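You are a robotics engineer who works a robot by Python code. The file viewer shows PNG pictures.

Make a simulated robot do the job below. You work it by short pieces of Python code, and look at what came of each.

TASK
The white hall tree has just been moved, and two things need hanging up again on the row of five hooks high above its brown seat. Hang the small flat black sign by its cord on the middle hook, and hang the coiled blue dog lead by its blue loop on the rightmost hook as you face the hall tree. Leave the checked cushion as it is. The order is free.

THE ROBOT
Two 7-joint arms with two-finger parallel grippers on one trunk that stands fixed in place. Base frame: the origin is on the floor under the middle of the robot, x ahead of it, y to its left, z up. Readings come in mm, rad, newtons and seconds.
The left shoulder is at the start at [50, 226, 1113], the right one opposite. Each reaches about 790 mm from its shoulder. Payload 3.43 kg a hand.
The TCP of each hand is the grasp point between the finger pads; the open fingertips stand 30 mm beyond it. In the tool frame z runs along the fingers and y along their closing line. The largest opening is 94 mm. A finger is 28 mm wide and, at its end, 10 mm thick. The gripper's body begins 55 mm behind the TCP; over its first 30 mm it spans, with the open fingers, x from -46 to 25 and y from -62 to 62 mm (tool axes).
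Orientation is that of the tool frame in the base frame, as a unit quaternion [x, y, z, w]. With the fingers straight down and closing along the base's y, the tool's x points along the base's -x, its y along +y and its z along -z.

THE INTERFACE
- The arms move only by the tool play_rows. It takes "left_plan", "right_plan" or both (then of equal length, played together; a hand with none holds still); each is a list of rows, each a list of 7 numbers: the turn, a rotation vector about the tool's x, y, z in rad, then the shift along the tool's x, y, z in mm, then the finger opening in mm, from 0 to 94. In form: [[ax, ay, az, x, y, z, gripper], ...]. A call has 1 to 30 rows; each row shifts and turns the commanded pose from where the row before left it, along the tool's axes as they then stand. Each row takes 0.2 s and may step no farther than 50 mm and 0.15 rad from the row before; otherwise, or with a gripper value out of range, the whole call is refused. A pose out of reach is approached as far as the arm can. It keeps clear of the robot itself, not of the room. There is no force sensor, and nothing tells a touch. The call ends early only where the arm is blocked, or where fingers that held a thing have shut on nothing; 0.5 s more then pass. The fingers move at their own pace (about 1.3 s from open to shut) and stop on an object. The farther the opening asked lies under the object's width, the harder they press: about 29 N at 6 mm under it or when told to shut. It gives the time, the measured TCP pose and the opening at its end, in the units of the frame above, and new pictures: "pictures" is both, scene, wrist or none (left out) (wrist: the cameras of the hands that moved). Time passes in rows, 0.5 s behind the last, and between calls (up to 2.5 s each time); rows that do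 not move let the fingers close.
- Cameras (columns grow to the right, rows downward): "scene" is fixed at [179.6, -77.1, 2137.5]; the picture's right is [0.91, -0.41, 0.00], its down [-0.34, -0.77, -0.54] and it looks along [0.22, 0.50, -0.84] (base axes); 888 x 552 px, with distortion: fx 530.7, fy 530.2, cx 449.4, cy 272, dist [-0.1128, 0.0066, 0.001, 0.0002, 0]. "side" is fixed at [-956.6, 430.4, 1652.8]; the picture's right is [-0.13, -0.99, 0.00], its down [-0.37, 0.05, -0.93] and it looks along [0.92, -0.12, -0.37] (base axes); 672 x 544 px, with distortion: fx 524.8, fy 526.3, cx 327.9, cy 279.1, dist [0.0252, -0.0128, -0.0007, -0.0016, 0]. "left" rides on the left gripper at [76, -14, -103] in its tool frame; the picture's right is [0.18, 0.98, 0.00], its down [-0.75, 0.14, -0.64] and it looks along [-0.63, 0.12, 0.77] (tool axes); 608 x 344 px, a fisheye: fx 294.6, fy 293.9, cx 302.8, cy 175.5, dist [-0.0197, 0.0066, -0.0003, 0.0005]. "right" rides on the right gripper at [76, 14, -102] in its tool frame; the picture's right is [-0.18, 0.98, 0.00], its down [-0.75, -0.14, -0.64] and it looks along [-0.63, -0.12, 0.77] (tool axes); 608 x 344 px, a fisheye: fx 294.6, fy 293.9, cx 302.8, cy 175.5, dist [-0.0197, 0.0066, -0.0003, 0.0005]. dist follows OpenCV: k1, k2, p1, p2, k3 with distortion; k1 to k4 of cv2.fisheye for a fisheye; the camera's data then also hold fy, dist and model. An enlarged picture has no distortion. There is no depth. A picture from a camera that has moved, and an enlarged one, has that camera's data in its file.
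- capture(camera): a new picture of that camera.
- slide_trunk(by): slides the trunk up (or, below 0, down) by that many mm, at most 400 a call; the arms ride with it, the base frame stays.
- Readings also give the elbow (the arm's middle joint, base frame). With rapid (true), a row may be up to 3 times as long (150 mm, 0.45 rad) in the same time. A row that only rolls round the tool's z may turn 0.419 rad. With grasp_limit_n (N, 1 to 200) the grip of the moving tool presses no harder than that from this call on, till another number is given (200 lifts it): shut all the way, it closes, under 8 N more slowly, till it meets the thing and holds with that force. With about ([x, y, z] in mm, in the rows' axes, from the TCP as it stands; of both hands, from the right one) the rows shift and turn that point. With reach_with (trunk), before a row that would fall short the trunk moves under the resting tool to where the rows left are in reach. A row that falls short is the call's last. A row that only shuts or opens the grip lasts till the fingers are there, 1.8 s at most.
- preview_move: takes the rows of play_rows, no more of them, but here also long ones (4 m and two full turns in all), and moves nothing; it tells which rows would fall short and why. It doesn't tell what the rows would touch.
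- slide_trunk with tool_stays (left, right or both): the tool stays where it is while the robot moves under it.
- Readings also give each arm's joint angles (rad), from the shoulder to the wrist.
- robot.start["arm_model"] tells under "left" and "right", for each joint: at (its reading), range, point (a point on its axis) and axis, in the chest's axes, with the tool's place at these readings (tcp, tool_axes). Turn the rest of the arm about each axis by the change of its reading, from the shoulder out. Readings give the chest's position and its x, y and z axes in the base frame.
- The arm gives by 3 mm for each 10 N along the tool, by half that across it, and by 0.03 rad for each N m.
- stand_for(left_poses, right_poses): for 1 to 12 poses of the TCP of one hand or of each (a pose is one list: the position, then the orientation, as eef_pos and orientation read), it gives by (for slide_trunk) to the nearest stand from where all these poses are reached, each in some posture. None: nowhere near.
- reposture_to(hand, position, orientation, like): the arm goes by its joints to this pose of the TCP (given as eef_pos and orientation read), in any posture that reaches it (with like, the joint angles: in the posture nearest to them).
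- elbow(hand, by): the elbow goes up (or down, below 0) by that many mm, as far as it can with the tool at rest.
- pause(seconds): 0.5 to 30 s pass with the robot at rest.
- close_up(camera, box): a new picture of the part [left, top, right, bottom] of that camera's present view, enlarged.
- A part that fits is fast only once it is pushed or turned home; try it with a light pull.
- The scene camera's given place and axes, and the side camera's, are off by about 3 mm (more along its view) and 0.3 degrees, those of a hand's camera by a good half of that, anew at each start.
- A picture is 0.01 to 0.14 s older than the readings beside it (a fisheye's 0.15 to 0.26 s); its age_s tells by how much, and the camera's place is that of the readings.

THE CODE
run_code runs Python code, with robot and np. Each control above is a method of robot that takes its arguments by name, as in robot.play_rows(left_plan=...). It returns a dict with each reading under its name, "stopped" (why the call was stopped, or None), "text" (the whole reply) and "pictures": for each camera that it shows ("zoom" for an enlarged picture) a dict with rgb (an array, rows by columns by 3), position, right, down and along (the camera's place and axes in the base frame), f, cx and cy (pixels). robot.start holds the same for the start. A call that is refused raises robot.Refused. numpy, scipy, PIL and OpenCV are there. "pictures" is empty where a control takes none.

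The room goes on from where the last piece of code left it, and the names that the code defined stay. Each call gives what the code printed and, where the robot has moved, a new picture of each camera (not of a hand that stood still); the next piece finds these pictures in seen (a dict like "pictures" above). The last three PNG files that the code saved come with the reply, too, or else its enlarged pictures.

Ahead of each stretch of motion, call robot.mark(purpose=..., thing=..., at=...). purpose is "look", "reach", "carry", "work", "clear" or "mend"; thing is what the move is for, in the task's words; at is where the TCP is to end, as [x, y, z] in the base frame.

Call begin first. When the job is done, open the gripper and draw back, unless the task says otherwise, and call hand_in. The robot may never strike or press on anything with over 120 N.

Request:
begin()

```text
The code runs in /workdir/runs/start0.
t: 0.0
left_eef_pos: [381.7, 226.2, 1291.2]
left_orientation: [0.0, 1.0, 0.001, 0.001]
left_finger_gap: 93.6
left_joint angles: [-0.415, 2.56, 1.035, 1.328, -0.721, 1.984, -2.475]
left_elbow: [167.8, 379.3, 1349.1]
right_eef_pos: [381.3, -226.6, 1292.6]
right_orientation: [-0.001, 1.0, 0.0, 0.0]
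right_finger_gap: 94.0
right_joint angles: [2.686, 0.599, -2.035, 1.328, -0.756, 2.011, -2.443]
right_elbow: [171.3, -382.2, 1342.7]
trunk travel left (down, up): [-141.0, 126.0]
chest position: [0.5, -0.8, 1113.3]
chest axes: [[1.0, 0.0, 0.0], [0.0, 1.0, 0.0], [0.0, 0.0, 1.0]]
at 0 s; pictures: scene, right, left, side
```

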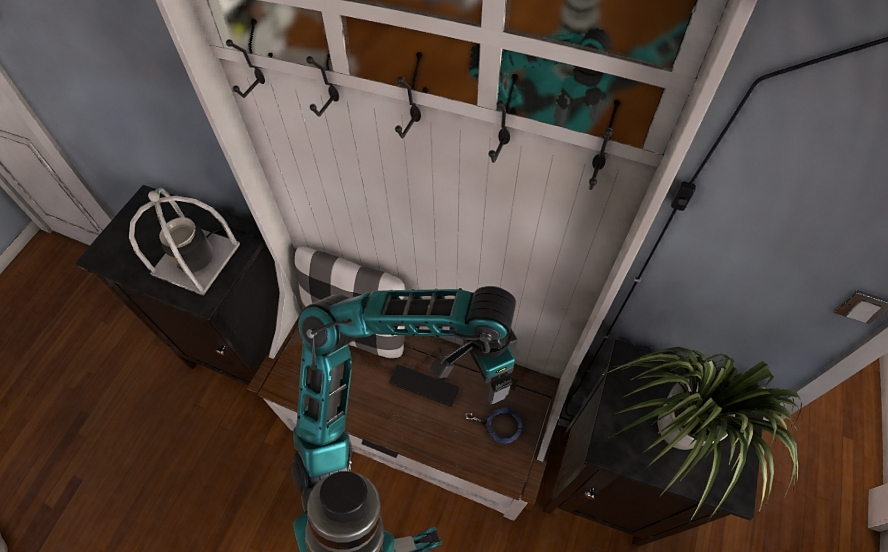

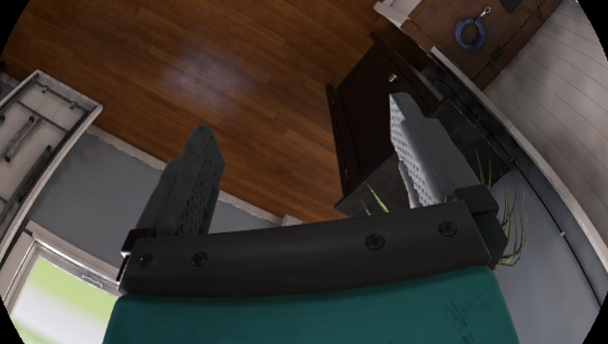

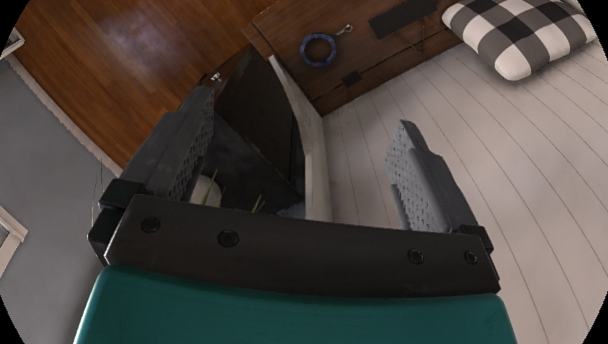

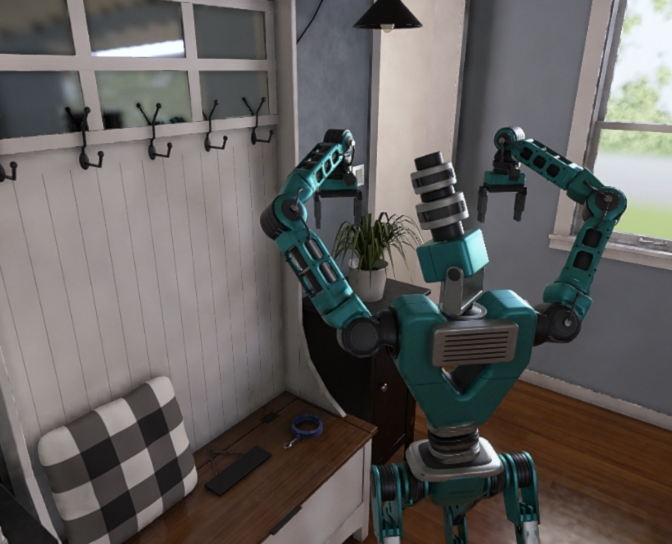

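```python
print(robot.start.keys())
import json
print(robot.start['arm_model'])
for k,v in robot.start['pictures'].items():
    print(k,{a:b for a,b in v.items() if a!='rgb'})
from PIL import Image
z1=robot.close_up(camera='scene',box=[380,340,540,460])
z2=robot.close_up(camera='side',box=[190,400,340,510])
z3=robot.close_up(camera='left',box=[280,0,460,100])
for z in (z1,z2,z3):
    print({a:(b if a!='rgb' else b.shape) for a,b in z['pictures']['zoom'].items()})
```

```text
dict_keys(['stopped', 'text', 't', 'left_eef_pos', 'left_orientation', 'left_finger_gap', 'left_joint angles', 'left_elbow', 'right_eef_pos', 'right_orientation', 'right_finger_gap', 'right_joint angles', 'right_elbow', 'trunk travel left (down, up)', 'chest position', 'chest axes', 'pictures', 'arm_model'])
{'left': {'at': [-0.41609, 2.56005, 1.03463, 1.32802, -0.72117, 1.98409, -2.4747], 'range': [[-1.15192, 2.96706], [-0.40143, 2.56563], [-2.56563, 2.56563], [0.03491, 2.51327], [-2.86234, 2.86234], [-2.00713, 2.00713], [-3.00197, 3.00197]], 'point': [[50.0, 161.2, 0.0], [50.0, 225.6, 0.0], [80.8, 275.7, 69.7], [165.8, 378.1, 236.7], [236.9, 339.1, 288.3], [380.8, 226.1, 368.8], [380.9, 226.1, 313.8]], 'axis': [[0.0, -1.0, 0.0], [0.9147, 0.0, -0.4041], [-0.3377, -0.5494, -0.7643], [0.6729, 0.4269, -0.6041], [-0.72, 0.5652, -0.4026], [0.6173, 0.7867, 0.0003], [-0.0011, 0.0005, 1.0]], 'slides': [False, False, False, False, False, False, False], 'tcp': [381.0, 226.0, 178.8], 'tool_axes': [[-1.0, -0.0016, -0.0011], [-0.0016, 1.0, -0.0005], [0.0011, -0.0005, -1.0]]}, 'right': {'at': [2.68536, 0.59917, -2.03558, 1.32907, -0.75573, 2.00992, -2.44346], 'range': [[-1.15192, 2.96706], [-0.40143, 2.56563], [-2.56563, 2.56563], [0.03491, 2.51327], [-2.86234, 2.86234], [-2.00713, 2.00713], [-3.00197, 3.00197]],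 'point': [[50.0, -161.2, 0.0], [50.0, -225.6, 0.0], [83.2, -277.0, 67.6], [173.0, -382.2, 230.3], [242.3, -341.9, 283.5], [381.0, -225.6, 368.5], [381.0, -225.6, 313.5]], 'axis': [[0.0, -1.0, 0.0], [0.8977, 0.0, -0.4405], [0.3638, -0.5639, 0.7414], [-0.6912, 0.3702, 0.6207], [0.6934, 0.5817, 0.4252], [-0.6427, 0.7661, -0.0001], [0.0001, -0.0001, -1.0]], 'slides': [False, False, False, False, False, False, False], 'tcp': [381.0, -225.6, 178.5], 'tool_axes': [[-1.0, 0.0001, -0.0001], [0.0001, 1.0, -0.0001], [0.0001, -0.0001, -1.0]]}}
scene {'position': array([ 179.6,  -77.1, 2137.5]), 'right': array([ 0.9125, -0.409 ,  0.    ]), 'down': array([-0.3431, -0.7655, -0.5444]), 'along': array([ 0.2227,  0.4968, -0.8388]), 'f': 530.7, 'cx': 449.4, 'cy': 272.0, 'fy': 530.2, 'dist': array([-0.1128,  0.0066,  0.001 ,  0.0002,  0.    ]), 'model': 'radial', 'age_s': 0.124}
right {'position': array([ 302.9, -212.1, 1395.2]), 'right': array([1.840e-01, 9.829e-01, 4.000e-04]), 'down': array([ 0.7535, -0.1414,  0.6421]), 'along': array([ 0.6312, -0.1178, -0.7667]), 'f': 294.6, 'cx': 302.8, 'cy': 175.5, 'fy': 293.9, 'dist': array([-0.0197,  0.0066, -0.0003,  0.0005]), 'model': 'fisheye', 'age_s': 0.195}
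left {'position': array([ 305.7,  211.1, 1394.2]), 'right': array([-1.864e-01,  9.824e-01, -5.000e-04]), 'down': array([0.753 , 0.1433, 0.6423]), 'along': array([ 0.6311,  0.1194, -0.7665]), 'f': 294.6, 'cx': 302.8, 'cy': 175.5, 'fy': 293.9, 'dist': array([-0.0197,  0.0066, -0.0003,  0.0005]), 'model': 'fisheye', 'age_s': 0.156}
side {'position': array([-956.6,  430.4, 1652.8]), 'right': array([-0.1327, -0.9912,  0.    ]), 'down': array([-0.3686,  0.0494, -0.9283]), 'along': array([ 0.9201, -0.1232, -0.3719]), 'f': 524.8, 'cx': 327.9, 'cy': 279.1, 'fy': 526.3, 'dist': array([ 0.0252, -0.0128, -0.0007, -0.0016,  0.    ]), 'model': 'radial', 'age_s': 0.123}
{'position': array([ 179.6,  -77.1, 2137.5]), 'right': array([ 0.9125, -0.409 ,  0.    ]), 'down': array([-0.3431, -0.7655, -0.5444]), 'along': array([ 0.2227,  0.4968, -0.8388]), 'f': 2366.0, 'cx': 395.7, 'cy': -303.8, 'age_s': 0.124, 'rgb': (549, 888, 3)}
{'position': array([-956.6,  430.4, 1652.8]), 'right': array([-0.1327, -0.9912,  0.    ]), 'down': array([-0.3686,  0.0494, -0.9283]), 'along': array([ 0.9201, -0.1232, -0.3719]), 'f': 2359.2, 'cx': 617.2, 'cy': -514.2, 'age_s': 0.123, 'rgb': (544, 672, 3)}
{'position': array([ 305.7,  211.1, 1394.2]), 'right': array([-1.864e-01,  9.824e-01, -5.000e-04]), 'down': array([0.753 , 0.1433, 0.6423]), 'along': array([ 0.6311,  0.1194, -0.7665]), 'f': 772.3, 'cx': 68.5, 'cy': 707.4, 'age_s': 0.156, 'rgb': (608, 608, 3)}
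at 0 s; pictures: 002_zoom.png, 003_zoom.png, 004_zoom.png
```

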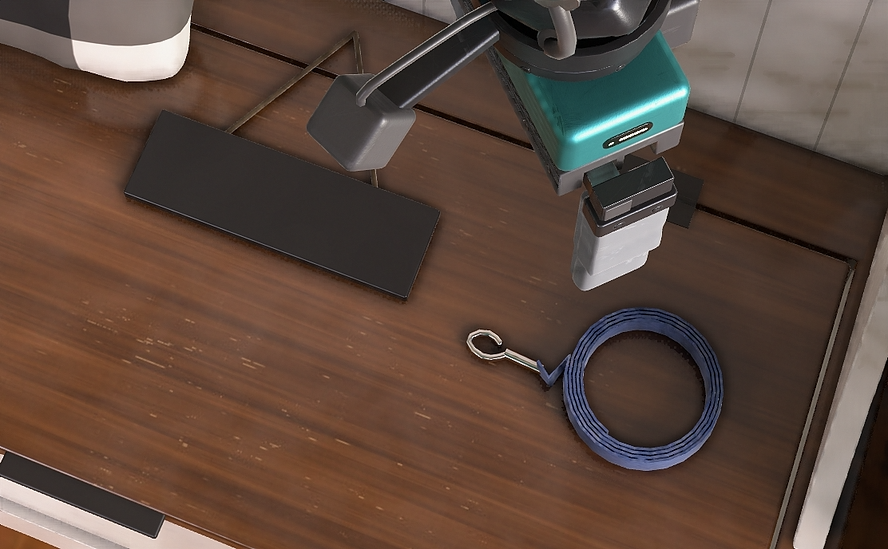

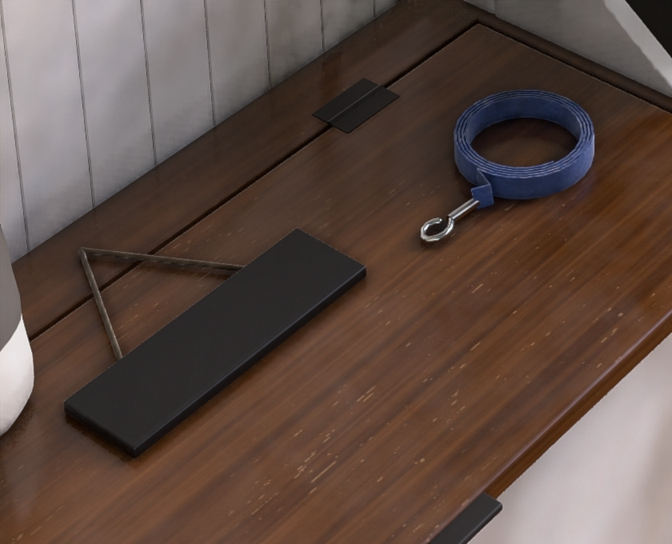

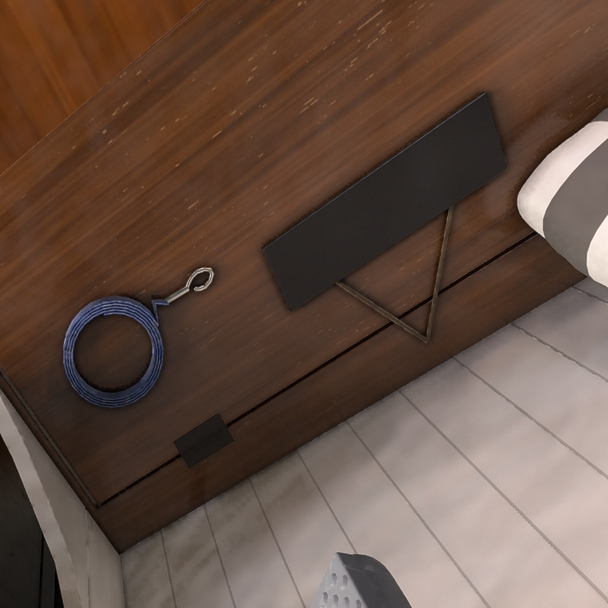

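```python
import cv2
from scipy.spatial.transform import Rotation as Rot
def ray(c,u,v):
    if 'model' in c:
        K=np.array([[c['f'],0,c['cx']],[0,c['fy'],c['cy']],[0,0,1]])
        p=np.array([[[u,v]]],float)
        if c['model']=='fisheye': q=cv2.fisheye.undistortPoints(p,K,np.array(c['dist']))[0,0]
        else: q=cv2.undistortPoints(p,K,np.array(c['dist']))[0,0]
    else: q=[(u-c['cx'])/c['f'],(v-c['cy'])/c['f']]
    d=np.array(c['right'])*q[0]+np.array(c['down'])*q[1]+np.array(c['along'])
    return np.array(c['position'],float),d/np.linalg.norm(d)
def proj(c,P):
    P=np.atleast_2d(np.array(P,float))-c['position']
    X=np.stack([P@c['right'],P@c['down'],P@c['along']],1)
    if 'model' in c:
        K=np.array([[c['f'],0,c['cx']],[0,c['fy'],c['cy']],[0,0,1]])
        if c['model']=='fisheye': return cv2.fisheye.projectPoints(X[:,None,:],np.zeros(3),np.zeros(3),K,np.array(c['dist']))[0][:,0]
        return cv2.projectPoints(X[:,None,:],np.zeros(3),np.zeros(3),K,np.array(c['dist']))[0][:,0]
    return np.stack([c['cx']+c['f']*X[:,0]/X[:,2],c['cy']+c['f']*X[:,1]/X[:,2]],1)
def tri(*obs):
    A=np.zeros((3,3));b=np.zeros(3);rs=[]
    for c,u,v in obs:
        o,d=ray(c,u,v);M=np.eye(3)-np.outer(d,d);A+=M;b+=M@o;rs.append((o,M))
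    P=np.linalg.solve(A,b)
    return P.round(1),[round(float(np.linalg.norm(M@(P-o))),1) for o,M in rs]
def atz(c,u,v,z):
    o,d=ray(c,u,v);return (o+d*(z-o[2])/d[2]).round(1)
np.set_printoptions(suppress=True,precision=3)
A,B,C=[z['pictures']['zoom'] for z in (z1,z2,z3)]
print('sign corners')
print(tri((A,163,111),(B,65,404),(C,507,167)))
print(tri((A,125,193),(B,135,447),(C,486,92)))
print(tri((A,407,297),(B,366,267),(C,263,249)))
print(tri((A,440,211),(B,298,229),(C,290,310)))
print('apex',tri((A,355,34),(B,83,250),(C,427,341)))
print('cord ends',tri((A,229,131),(B,120,358),(C,451,207)),tri((A,376,188),(B,245,268),(C,337,283)))
print('ring',tri((A,643,384),(B,524,131),(C,113,355)))
print('snap',tri((A,485,344),(B,436,229),(C,201,279)))
h1=robot.close_up(camera='scene',box=[370,40,530,180])
h2=robot.close_up(camera='scene',box=[540,90,680,200])
h3=robot.close_up(camera='side',box=[120,80,290,180])
```

```text
sign corners
(array([305.7, 629.6, 506.7]), [3.4, 1.0, 2.6])
(array([258.2, 580.7, 508.7]), [3.3, 1.6, 1.9])
(array([412.7, 427.2, 506.8]), [2.8, 1.1, 1.9])
(array([460.5, 474.9, 506.7]), [2.4, 1.3, 1.4])
apex (array([461.3, 629.7, 504.5]), [3.5, 0.9, 2.6])
cord ends (array([344.9, 595.4, 505.4]), [3.1, 1.9, 1.5]) (array([427. , 512.7, 503.3]), [4.0, 1.7, 2.4])
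ring (array([534.3, 301.3, 520.2]), [2.8, 1.8, 1.1])
snap (array([449.7, 374.9, 504.5]), [2.6, 1.3, 1.4])
at 0 s; pictures: 005_zoom.png, 006_zoom.png, 007_zoom.png
```

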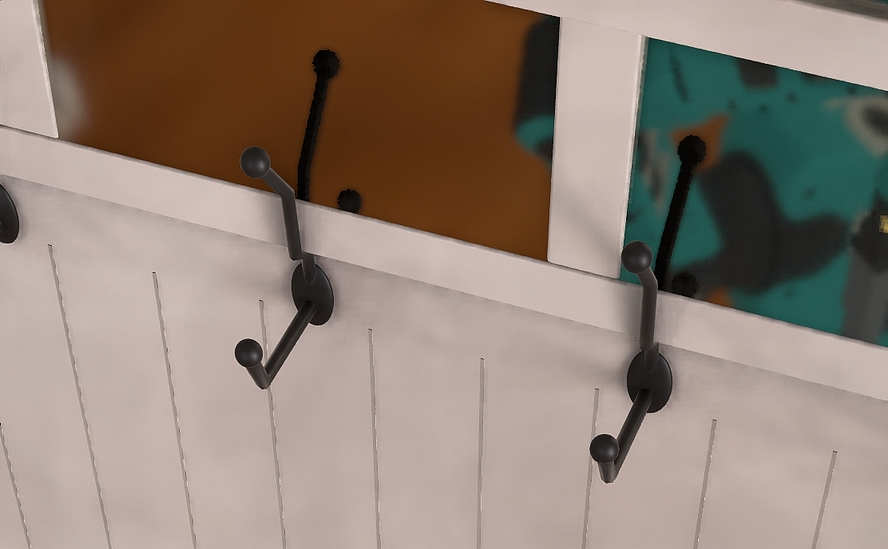

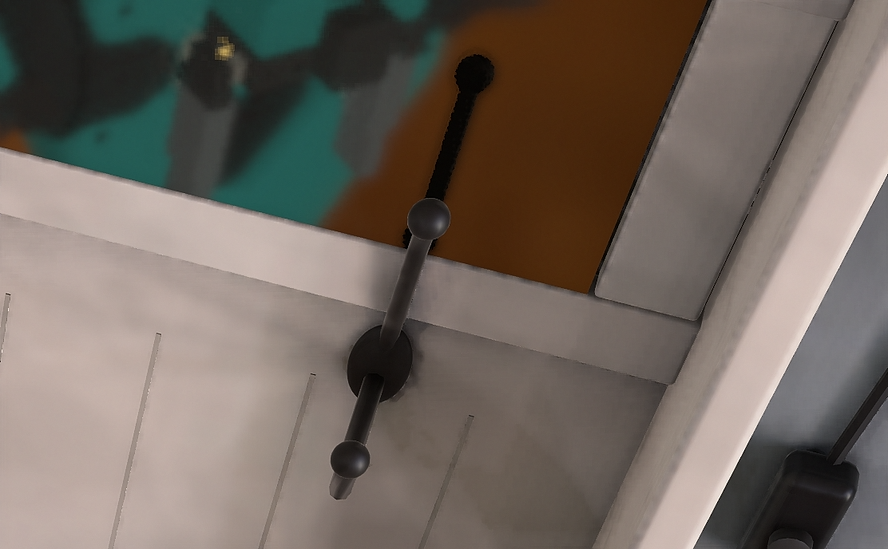

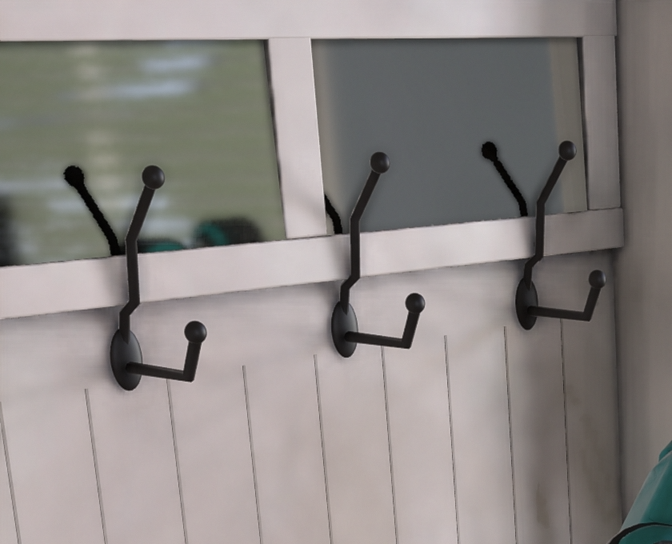

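```python
H1,H2,H3=[z['pictures']['zoom'] for z in (h1,h2,h3)]
hk={}
hk['m_top']=tri((H1,255,161),(H3,153,177))
hk['m_ball']=tri((H1,248,352),(H3,196,331))
hk['m_elb']=tri((H1,265,384),(H3,189,377))
hk['m_root']=tri((H1,309,305),(H3,130,368))
hk['m_bend']=tri((H1,288,195),(H3,132,241))
hk['4_top']=tri((H1,636,256),(H3,380,162))
hk['4_ball']=tri((H1,604,448),(H3,416,302))
hk['4_elb']=tri((H1,609,478),(H3,407,344))
hk['4_root']=tri((H1,645,393),(H3,348,337))
hk['r_top']=tri((H2,428,218),(H3,568,150))
hk['r_ball']=tri((H2,350,458),(H3,598,279))
hk['r_elb']=tri((H2,340,492),(H3,588,317))
hk['r_root']=tri((H2,374,378),(H3,530,311))
for k,v in hk.items():print(k,v)
h4=robot.close_up(camera='scene',box=[200,20,360,130])
h5=robot.close_up(camera='side',box=[0,90,120,190])
h6=robot.close_up(camera='scene',box=[460,395,535,455])
```

```text
m_top (array([ 416. ,  655.6, 1566.1]), [0.5, 0.5])
m_ball (array([ 397.8,  637.3, 1476.8]), [0.5, 0.5])
m_elb (array([ 407.2,  645.6, 1447.1]), [1.3, 1.3])
m_root (array([ 448.4,  688.6, 1447.7]), [0.6, 0.6])
m_bend (array([ 437.4,  676.1, 1526.9]), [0.6, 0.6])
4_top (array([ 542.5,  527.8, 1566.5]), [0.4, 0.4])
4_ball (array([ 524.7,  509.6, 1477.1]), [0.5, 0.5])
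4_elb (array([ 533.5,  517.7, 1447.6]), [1.1, 1.1])
4_root (array([ 575.4,  561.1, 1447.8]), [0.5, 0.5])
r_top (array([ 669.2,  400.1, 1566.7]), [0.2, 0.2])
r_ball (array([ 651.9,  382.4, 1476.7]), [0.2, 0.2])
r_elb (array([ 660.2,  390.3, 1447.9]), [0.7, 0.7])
r_root (array([ 703.1,  433.6, 1448. ]), [0.3, 0.3])
at 0 s; pictures: 008_zoom.png, 009_zoom.png, 010_zoom.png
```

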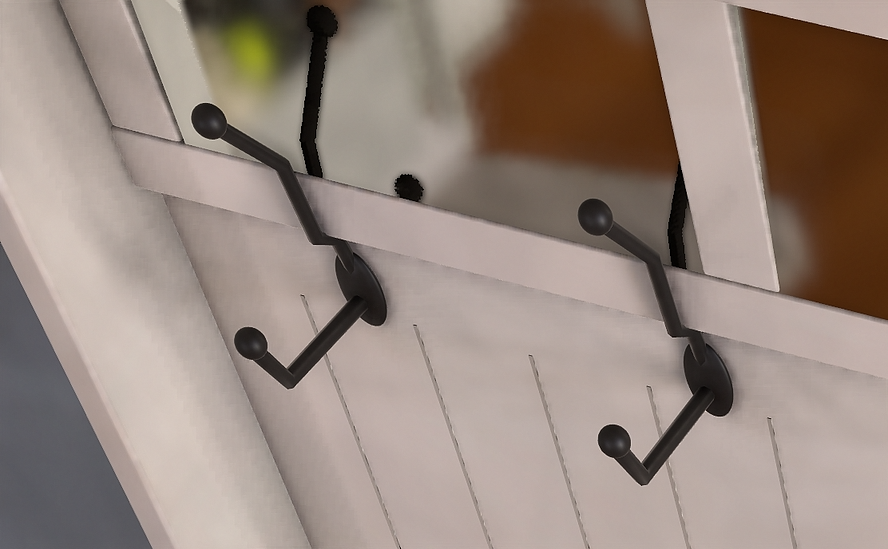

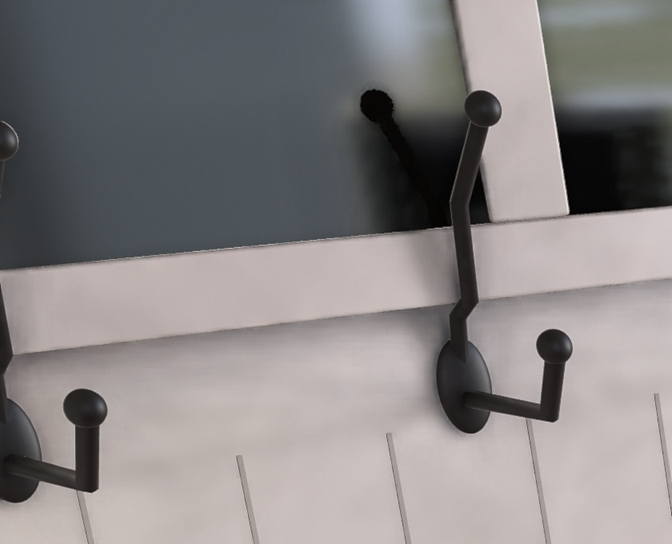

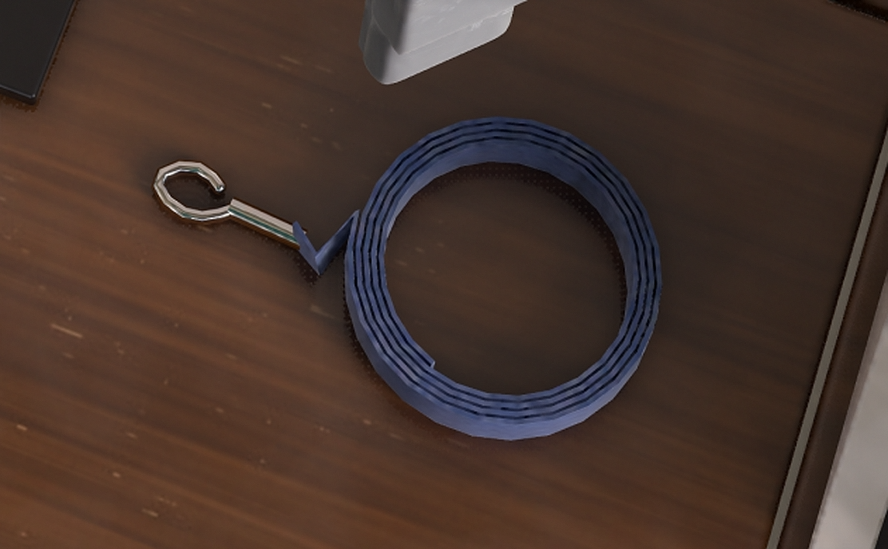

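```python
Uv=hk['r_ball'][0]-hk['m_ball'][0];Uv[2]=0;Uv/=np.linalg.norm(Uv)
Zv=np.array([0,0,1.]);Nv=np.cross(Zv,Uv)
print(Uv,Nv)
W=np.stack([Uv,Nv,Zv],1)
def toH(P):return (np.array(P)@W).round(1)
def toB(u,n,z):return W@np.array([u,n,z],float)
for k,v in hk.items():print(k,toH(v[0]))
s1=robot.close_up(camera='side',box=[270,400,340,460])['pictures']['zoom']
s2=robot.close_up(camera='side',box=[195,435,280,505])['pictures']['zoom']
s3=robot.close_up(camera='left',box=[290,15,365,80])['pictures']['zoom']
A2=h6['pictures']['zoom']
```

```text
[ 0.706 -0.708  0.   ] [ 0.708  0.706 -0.   ]
m_top [-170.6  757.5 1566.1]
m_ball [-170.5  731.7 1476.8]
m_elb [-169.7  744.2 1447.1]
m_root [-171.1  803.7 1447.7]
m_bend [-170.   787.1 1526.9]
4_top [   9.2  756.8 1566.5]
4_ball [   9.5  731.4 1477.1]
4_elb [  10.   743.3 1447.6]
4_root [   8.8  803.6 1447.8]
r_top [ 189.1  756.4 1566.7]
r_ball [ 189.4  731.7 1476.7]
r_elb [ 189.7  743.1 1447.9]
r_root [ 189.3  804.1 1448. ]
at 0 s; pictures: 011_zoom.png, 012_zoom.png, 013_zoom.png
```

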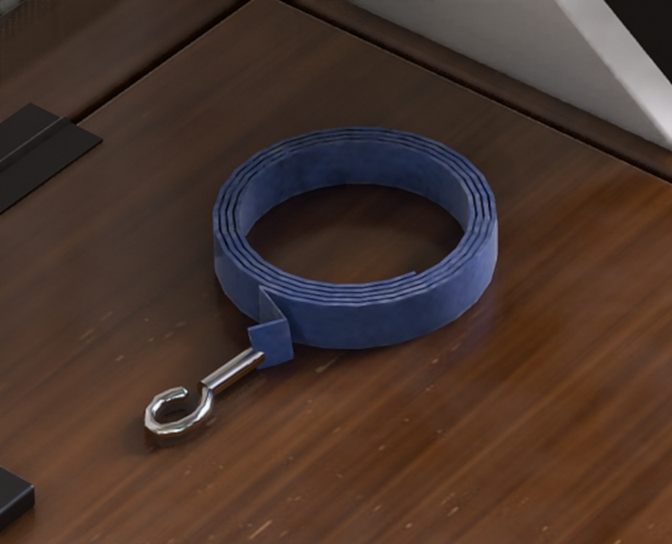

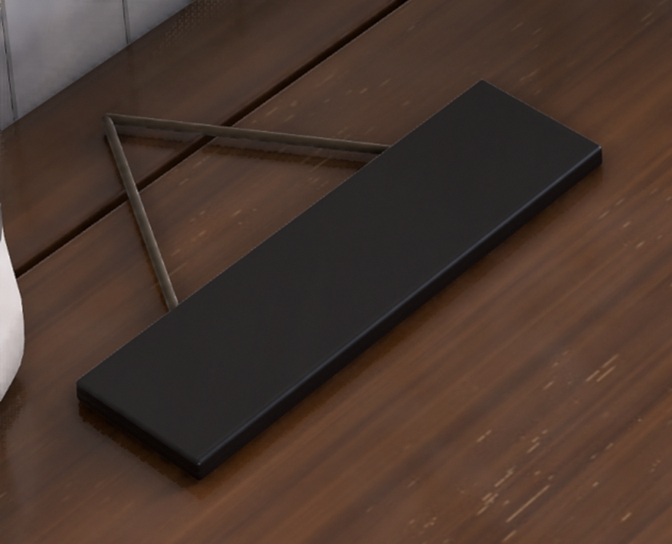

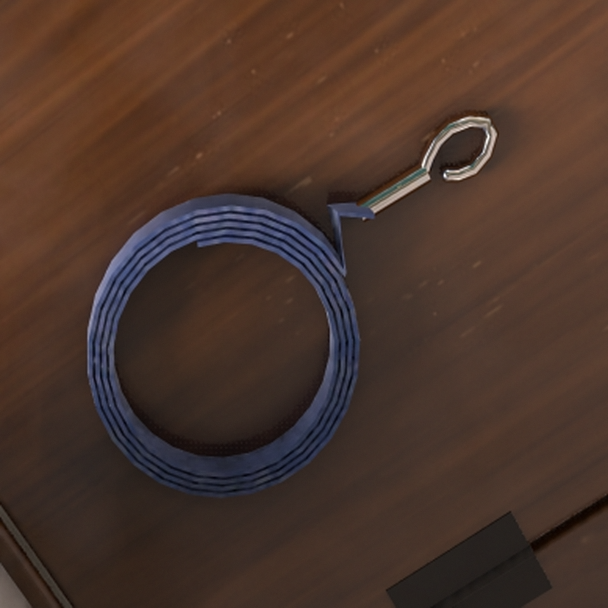

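```python
print('inner end top',toH(tri((A2,434,362),(s1,415,272),(s3,198,246))[0]),tri((A2,434,362),(s1,415,272),(s3,198,246))[1])
print('pairs',toH(tri((A2,434,362),(s1,415,272))[0]),toH(tri((s1,415,272),(s3,198,246))[0]))
def circ(P):
    P=np.array(P)[:,:2];a=np.linalg.lstsq(np.c_[2*P,np.ones(len(P))],(P**2).sum(1),rcond=None)[0]
    return a[:2].round(1),round(np.sqrt(a[2]+a[0]**2+a[1]**2),1)
for z in (516,519):
  print(z,'side outer',circ([toH(atz(s1,u,v,z)) for u,v in [(213,215),(355,126),(497,215),(350,304)]]),'inner',circ([toH(atz(s1,u,v,z)) for u,v in [(239,212),(355,140),(471,212),(350,284)]]))
  print('scene inner',circ([toH(atz(A2,u,v,z)) for u,v in [(386,265),(505,142),(636,270),(515,395)]]),'outer',circ([toH(atz(A2,u,v,z)) for u,v in [(355,265),(505,117),(661,270),(510,420)]]))
  print('left inner',circ([toH(atz(s3,u,v,z)) for u,v in [(115,360),(225,243),(331,350),(222,474)]]))
print('sign side',[toH(atz(s2,u,v,507)) for u,v in [(78,384),(198,465),(601,147),(483,80)]])
print(proj(s2,[atz(s2,198,465,507)-[0,0,k] for k in (6,8,10)]))
print(proj(s1,[atz(s1,350,304,519)-[0,0,k] for k in (16,18,20)]))
# hinge and lid corner
print('hinge',[toH(tri(*o)[0]) for o in [((B,313,115),(C,233,441)),((B,348,133),(C,219,414)),((B,399,96),(C,174,442),(A,690,228)),((B,366,78),(C,188,469),(A,704,180))]])
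print('lid corner',toH(tri((A,852,262),(B,478,22),(C,98,506))[0]))
print('seat back corner',toH(atz(C,121,553,499)), toH(atz(C,570,286,499)))
S0=robot.start['pictures']['scene'];D0=robot.start['pictures']['side'];L0=robot.start['pictures']['left']
print('seat front corners',toH(atz(S0,249,388,499)),toH(atz(S0,535,503,499)),toH(atz(D0,377,428,499)))
print('cushion',toH(atz(C,518,200,530)),toH(atz(A,185,65,530)))
p1=robot.close_up(camera='side',box=[240,0,400,460])['pictures']['zoom']
p2=robot.close_up(camera='scene',box=[500,0,800,520])['pictures']['zoom']
```

```text
inner end top [151.6 552.6 517.9] [2.7, 1.3, 1.6]
pairs [152.3 552.2 517.7] [150.2 553.1 519.3]
516 side outer (array([167.3, 596. ]), np.float64(53.9)) inner (array([168.3, 596.8]), np.float64(43.9))
scene inner (array([167.9, 591.7]), np.float64(43.8)) outer (array([166.8, 591.6]), np.float64(53.0))
left inner (array([165. , 595.2]), np.float64(42.9))
519 side outer (array([164.4, 593.4]), np.float64(53.8)) inner (array([165.3, 594.3]), np.float64(43.8))
scene inner (array([167.9, 590.8]), np.float64(43.7)) outer (array([166.8, 590.7]), np.float64(52.9))
left inner (array([164.6, 594.4]), np.float64(42.8))
sign side [array([-230.1,  662.5,  507. ]), array([-230.2,  595. ,  507. ]), array([-11.4, 595.6, 507. ]), array([-11.2, 663.6, 507. ])]
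[[199.171 477.545]
 [199.58  481.709]
 [199.988 485.868]]
[[350.73  339.448]
 [350.811 343.869]
 [350.892 348.286]]
hinge [array([ 99.4, 756.7, 499. ]), array([ 98.8, 718.6, 499.9]), array([159.7, 718.3, 497.9]), array([160.2, 755.8, 499. ])]
lid corner [276.6 736.  496.7]
seat back corner [285.1 808.2 499. ] [-262.9  806.   499. ]
seat front corners [-651.4  406.1  499. ] [323.1 402.9 499. ] [312.1 402.2 499. ]
cushion [-226.7  686.3  530. ] [-220.6  689.7  530. ]
at 0 s; pictures: 014_zoom.png, 015_zoom.png
```

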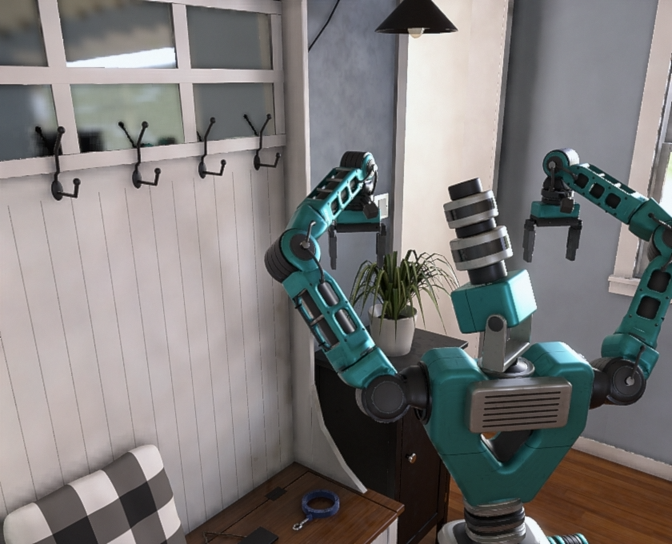

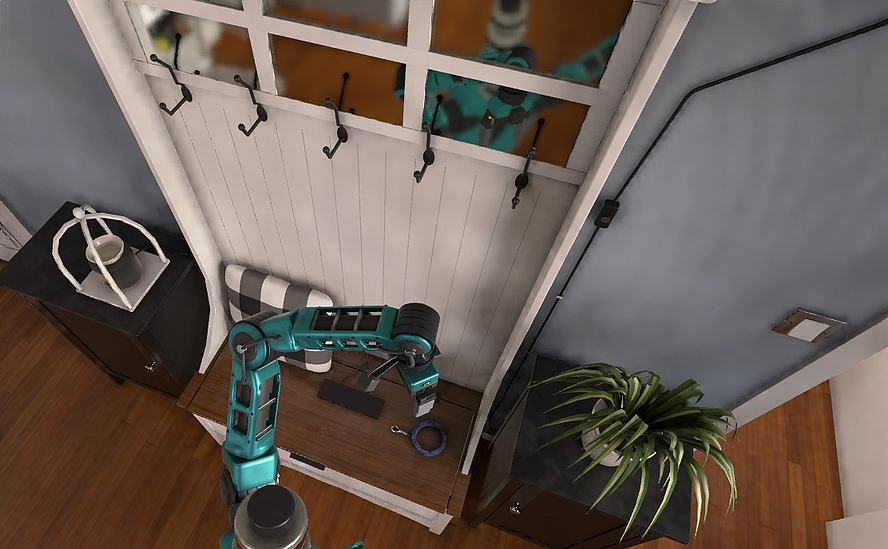

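```python
def atU(c,u,v,U):
    o,d=ray(c,u,v);return toH(o+d*(U-o@Uv)/(d@Uv))
def atN(c,u,v,N):
    o,d=ray(c,u,v);return toH(o+d*(N-o@Nv)/(d@Nv))
print('panel edge',[atU(p1,u,v,285) for u,v in [(303,20),(306,160),(313,380),(322,430),(360,492)]])
print('cushion',[ (toH(tri(a,b)[0]),tri(a,b)[1]) for a,b in [((S0,402,279),(D0,168,379)),((S0,401,355),(D0,196,485))]])
AM=robot.start['arm_model']['left']
q_at=np.array(AM['at']);PT=np.array(AM['point']);AX=np.array(AM['axis']);AX/=np.linalg.norm(AX,axis=1)[:,None];RG=np.array(AM['range'])
T0=np.array(AM['tcp']);R0=np.array(AM['tool_axes']).T
def fk(q,cz=1113.3):
    R=np.eye(3);t=np.zeros(3);pts=[];axs=[]
    for i in range(7):
        pts.append(R@PT[i]+t);axs.append(R@AX[i])
        Ri=Rot.from_rotvec(AX[i]*(q[i]-q_at[i])).as_matrix()
        t=t+R@(PT[i]-Ri@PT[i]);R=R@Ri
    o=np.array([0,0,cz])
    return R@T0+t+o,R@R0,np.array(pts)+o,np.array(axs)
def ik(q,p,R,cz,it=60,cent=0.0):
    q=q.copy()
    for k in range(it):
        P,Rc,pts,axs=fk(q,cz)
        e=np.r_[(p-P)/300,Rot.from_matrix(R@Rc.T).as_rotvec()]
        J=np.r_[np.cross(axs,P-pts).T/300,axs.T]
        w=np.ones(7)
        for _ in range(3):
            Jw=J*w;dq=w*(Jw.T@np.linalg.solve(Jw@Jw.T+1e-4*np.eye(6),e))
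            bad=((q+dq<RG[:,0])|(q+dq>RG[:,1]))&(w>0.5)
            if not bad.any():break
            w[bad]=0.01
        if cent and k<3:
            x=(q-RG.mean(1))/(RG[:,1]-RG[:,0])*2
            g=-cent*x**5
            dq+=g-np.linalg.pinv(J)@J@g
        q=np.clip(q+dq*min(1,0.3/max(1e-9,abs(dq).max())),RG[:,0],RG[:,1])
        if np.linalg.norm(e)<1e-4 and k>3:break
    return q,np.linalg.norm(e)
def RH(y,z):
    y=W@np.array(y,float);z=W@np.array(z,float);y/=np.linalg.norm(y);z/=np.linalg.norm(z)
    return np.stack([np.cross(y,z),y,z],1)
rng=np.random.default_rng(0)
def sols(p,R,cz,n=40):
    out=[]
    for i in range(n):
        q,e=ik(rng.uniform(RG[:,0],RG[:,1]),p,R,cz,100)
        if e<1e-3:
            for j in range(15): q,e=ik(q,p,R,cz,cent=0.3)
            if e<1e-3 and not any(abs(q-o).max()<0.6 for o in out): out.append(q)
    return out
for name,p,R,cz in [('sign',toB(-120,628,530),RH([0,1,0],[0,0,-1]),1050),('signhang',toB(-170,740,1380),RH([0,0,1],[0,1,0]),1113),('lead',toB(166,545,532),RH([0,1,0],[0,0,-1]),1000),('leadhang',toB(189,740,1420),RH([0,0,1],[0,1,0]),1150),('leadhang side',toB(189+48,740,1460),RH([-1,0,0],[0,1,0]),1200)]:
    print(name)
    for q in sols(p,R,cz): print('  ',q,toH(fk(q,cz)[2][3]))
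```

```text
panel edge [array([ 285. ,  723.6, 1783.6]), array([ 285. ,  724.2, 1456.7]), array([285. , 716.3, 822.8]), array([285. , 684.6, 663.6]), array([285. , 540. , 502.3])]
cushion [(array([-235.7,  783.1,  831.9]), [9.2, 9.2]), (array([-233.5,  700.9,  487.2]), [1.7, 1.7])]
sign
   [ 0.655  0.111  1.394  0.992 -0.651 -1.298 -1.938] [-31.2 363.5 814.4]
   [0.929 0.129 1.886 0.992 2.043 1.081 1.009] [  0.8 402.7 866.3]
   [ 0.158  0.723 -0.082  0.992  0.776 -1.247 -1.12 ] [-226.6  375.2  827.2]
   [ 0.381  1.007 -0.866  0.992  1.299 -0.964 -0.935] [-246.   424.9  892.1]
   [ 0.368  1.001 -0.838  0.992 -1.858  0.973  2.204] [-246.3  423.4  890.1]
   [ 0.683  1.075 -1.445  0.992 -1.546  0.793  2.234] [-233.4  450.5  925.9]
signhang
   [ 2.144 -0.04   1.229  1.592  2.332  0.993  0.354] [  48.8  377.8 1283.7]
   [ 1.985  1.452 -1.052  1.592 -2.551  1.236  2.131] [-305.1  437.8 1143.5]
   [ 1.934  1.449 -0.993  1.592  0.585 -1.241 -1.017] [-303.9  438.9 1142.3]
   [ 0.432  1.922  0.141  1.592  0.814 -0.987 -0.685] [-344.8  376.4 1218.5]
   [ 0.343  1.814  0.338  1.592 -2.387  1.067  2.362] [-338.5  395.4 1194.3]
   [ 2.915  0.029  2.083  1.592 -0.913 -0.332  2.645] [ -88.3  268.2 1406.2]
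   [ 0.003  1.711  0.794  1.592  0.683 -1.149 -0.884] [-326.3  415.5 1169.7]
   [ 1.37   1.281 -0.238  1.592  0.442 -1.341 -1.202] [-263.7  465.4 1113.9]
lead
   [ 1.252 -0.401  2.041  1.08   1.57   0.913  1.605] [138.1 313.3 901.7]
   [ 0.788 -0.401  1.101  1.08   2.247  1.329  1.766] [ 96.  271.  804.4]
   [ 1.252 -0.401  2.041  1.08  -1.571 -0.913 -1.537] [138.1 313.3 901.7]
   [ 0.825  0.576 -1.178  1.079  1.047 -1.244 -0.32 ] [-89.6 442.  826. ]
   [ 0.895  0.596 -1.321  1.08  -2.001  1.187  2.853] [-87.  450.8 839.7]
   [ 0.497  0.189 -0.169  1.08   0.245 -1.553 -0.73 ] [-49.5 345.8 746.5]
leadhang
   [ 2.189  0.529 -1.786  0.987 -2.63   1.283  2.746] [ -62.6  449.7 1304.3]
   [ 2.466 -0.257  2.477  0.987  2.385 -0.429 -0.261] [  61.6  288.8 1371.8]
   [ 1.609  0.131 -0.136  0.987 -0.692 -1.217 -1.127] [  61.5  433.7 1181.3]
   [ 1.64  -0.132  0.375  0.987  2.028  1.002  1.825] [ 110.5  384.2 1189.6]
   [ 1.81   0.457 -0.937  0.987 -0.062 -1.362 -0.75 ] [ -19.1  469.5 1227.7]
   [ 2.263 -0.401  1.95   0.987  0.283  0.368  2.253] [ 106.7  282.7 1327.5]
leadhang side
   [ 1.795  0.273 -0.83   0.763 -0.229 -1.273  0.837] [  29.5  445.1 1279.1]
   [ 1.987 -0.38   1.414  0.763  0.849  0.599 -2.566] [ 128.3  314.7 1320. ]
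   [ 1.672 -0.053  0.111  0.763  2.116  1.06  -2.621] [  97.1  397.2 1250.5]
   [ 1.678 -0.089  0.204  0.763 -1.107 -1.027  0.5  ] [ 103.   390.3 1251.9]
   [ 2.334 -0.251  2.466  0.763  2.484 -0.562  1.248] [  79.6  309.8 1394.4]
   [ 2.173 -0.363  1.927  0.763  0.151  0.512 -2.267] [ 111.3  303.5 1358.9]
   [ 2.219  0.325 -2.065  0.763 -2.419  1.168 -1.869] [ -12.   421.  1369.8]
at 0 s; pictures: none, as the robot has not moved
```

```python
from scipy.spatial.transform import Slerp
from scipy.interpolate import CubicSpline, PchipInterpolator
last=robot.start
def pose(r=None):
    r=r or last
    return np.array(r['left_eef_pos'],float),Rot.from_quat(r['left_orientation']).as_matrix()
def path(p0,R0_,g0,wps,step=42,rstep=0.125,nmin=2):
    # wps: list of (p,R,g); smooth, eased
    Ps=np.array([p0]+[w[0] for w in wps])@W;Rs=Rot.from_matrix([R0_]+[w[1] for w in wps]);Gs=[g0]+[w[2] for w in wps]
    d=np.maximum(np.linalg.norm(np.diff(Ps,axis=0),axis=1)/step,(Rs[:-1].inv()*Rs[1:]).magnitude()/rstep)+1e-6
    s=np.r_[0,np.cumsum(d)];f=PchipInterpolator(s,Ps);sl=Slerp(s,Rs)
    ss=np.linspace(0,s[-1],800);P=f(ss);Q=sl(ss)
    c=np.r_[0,np.cumsum(np.maximum(np.linalg.norm(np.diff(P,axis=0),axis=1)/step,(Q[:-1].inv()*Q[1:]).magnitude()/rstep)+1e-9)]
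    n=nmin
    while True:
        v=np.minimum(1,np.minimum((np.arange(n)+1)/2.2,(n-np.arange(n))/2.8))
        if v.sum()>=c[-1]:break
        n+=1
    t=np.clip(np.interp(np.cumsum(v)/v.sum()*c[-1],c,ss),0,s[-1])
    return [(W@f(x),sl(x).as_matrix(),float(np.interp(x,s,Gs))) for x in t]
def rows(p0,R0_,pp):
    out=[];p,R=p0,R0_
    for P,Q,g in pp:
        out.append([*map(float,Rot.from_matrix(R.T@Q).as_rotvec()),*map(float,R.T@(P-p)),g]);p,R=P,Q
    return out
def sim(q,pp,cz,every=3):
    q=np.array(q,float)
    for i,(P,Q,g) in enumerate(pp):
        q,e=ik(q,P,Q,cz,cent=0.1)
        if i%every==0 or i==len(pp)-1:
            pts=fk(q,cz)[2];print(i,q.round(2),round(e,3),'tcp',toH(P),'elb',toH(pts[3]),'cam',toH(P+Q@[76,-14,-103]))
def show(r):
    p,R=pose(r);print('stopped',r['stopped'],'tcp',toH(p),'gap',r['left_finger_gap'],'q',r['left_joint angles'],'elb',toH(r['left_elbow']),'chest',r['chest position']);print('axes in H (cols)\n',W.T@R)
Rdown=RH([0,-1,0],[0,0,-1])
p0,Rc=pose()
pp=path(p0-[0,0,75],Rc,94,[(toB(-120,628,620),Rdown,94)])
print(len(pp));sim(last['left_joint angles'],pp,1038)
pv=robot.preview_move(left_plan=rows(p0-[0,0,75],Rc,pp));print(pv)
def PQ(p,R):return [*map(float,p),*map(float,Rot.from_matrix(R).as_quat())]
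Rsh=RH([0,0,-1],[0,1,0]);Rlh=RH([1,0,0],[0,1,0])
print(robot.stand_for(left_poses=[PQ(toB(-120,628,530),Rdown),PQ(toB(-170,745,1390),Rsh),PQ(toB(166,545,531),Rdown)])['text'])
print(robot.stand_for(left_poses=[PQ(toB(237,745,1465),Rlh)])['text'])
```

```text
21
0 [-0.41  2.52  1.01  1.39 -0.73  1.95 -2.42] 0.0 tcp [ 103.9  434.7 1202.3] elb [-160.1  389.  1269.7] cam [  63.8  368.3 1305.1]
3 [-0.36  2.32  0.83  1.7  -0.83  1.75 -2.09] 0.0 tcp [  69.6  464.3 1113. ] elb [-211.9  408.5 1236.3] cam [  54.7  388.2 1215.8]
6 [-0.32  2.14  0.59  1.9  -1.    1.58 -1.78] 0.0 tcp [  34.2  494.8 1021. ] elb [-250.6  420.9 1198. ] cam [  47.3  418.5 1123.8]
9 [-0.31  2.    0.34  1.98 -1.2   1.41 -1.49] 0.0 tcp [ -1.2 525.4 929. ] elb [-277.   429.5 1157.6] cam [  38.2  458.7 1031.8]
12 [-0.38  1.9   0.14  1.94 -1.37  1.22 -1.23] 0.0 tcp [-36.6 556.  836.9] elb [-288.3  436.8 1123. ] cam [ 23.9 507.6 939.8]
15 [-0.68  1.88  0.12  1.78 -1.42  0.97 -1.  ] 0.0 tcp [-72.  586.5 744.9] elb [-275.5  451.7 1099.8] cam [  1.7 562.8 847.8]
18 [-1.12  2.12  0.05  1.5  -0.96  0.54 -0.99] 0.0 tcp [-107.4  617.1  652.9] elb [-199.7  485.1 1089.6] cam [-30.2 621.1 755.9]
20 [-1.15  2.17 -0.02  1.44 -0.82  0.41 -0.96] 0.117 tcp [-120.  628.  620.] elb [-186.7  488.3 1089.1] cam [-44. 642. 723.]
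{'stopped': None, 'text': 'left hand would fall short: row 20, 21 (row 20: joint 1 at its end (1 is at the shoulder); short by 13.0 mm and 0.035 rad; another posture of the arm reaches the last pose; with reach_with the robot looks for a place from which the rows are in reach)', 'left hand would fall short': 'row 20, 21 (row 20: joint 1 at its end (1 is at the shoulder); short by 13.0 mm and 0.035 rad; another posture of the arm reaches the last pose; with reach_with the robot looks for a place from which the rows are in reach)', 'pictures': {}}
by: -100.0
by: 100.0
at 0 s; pictures: scene, side
```

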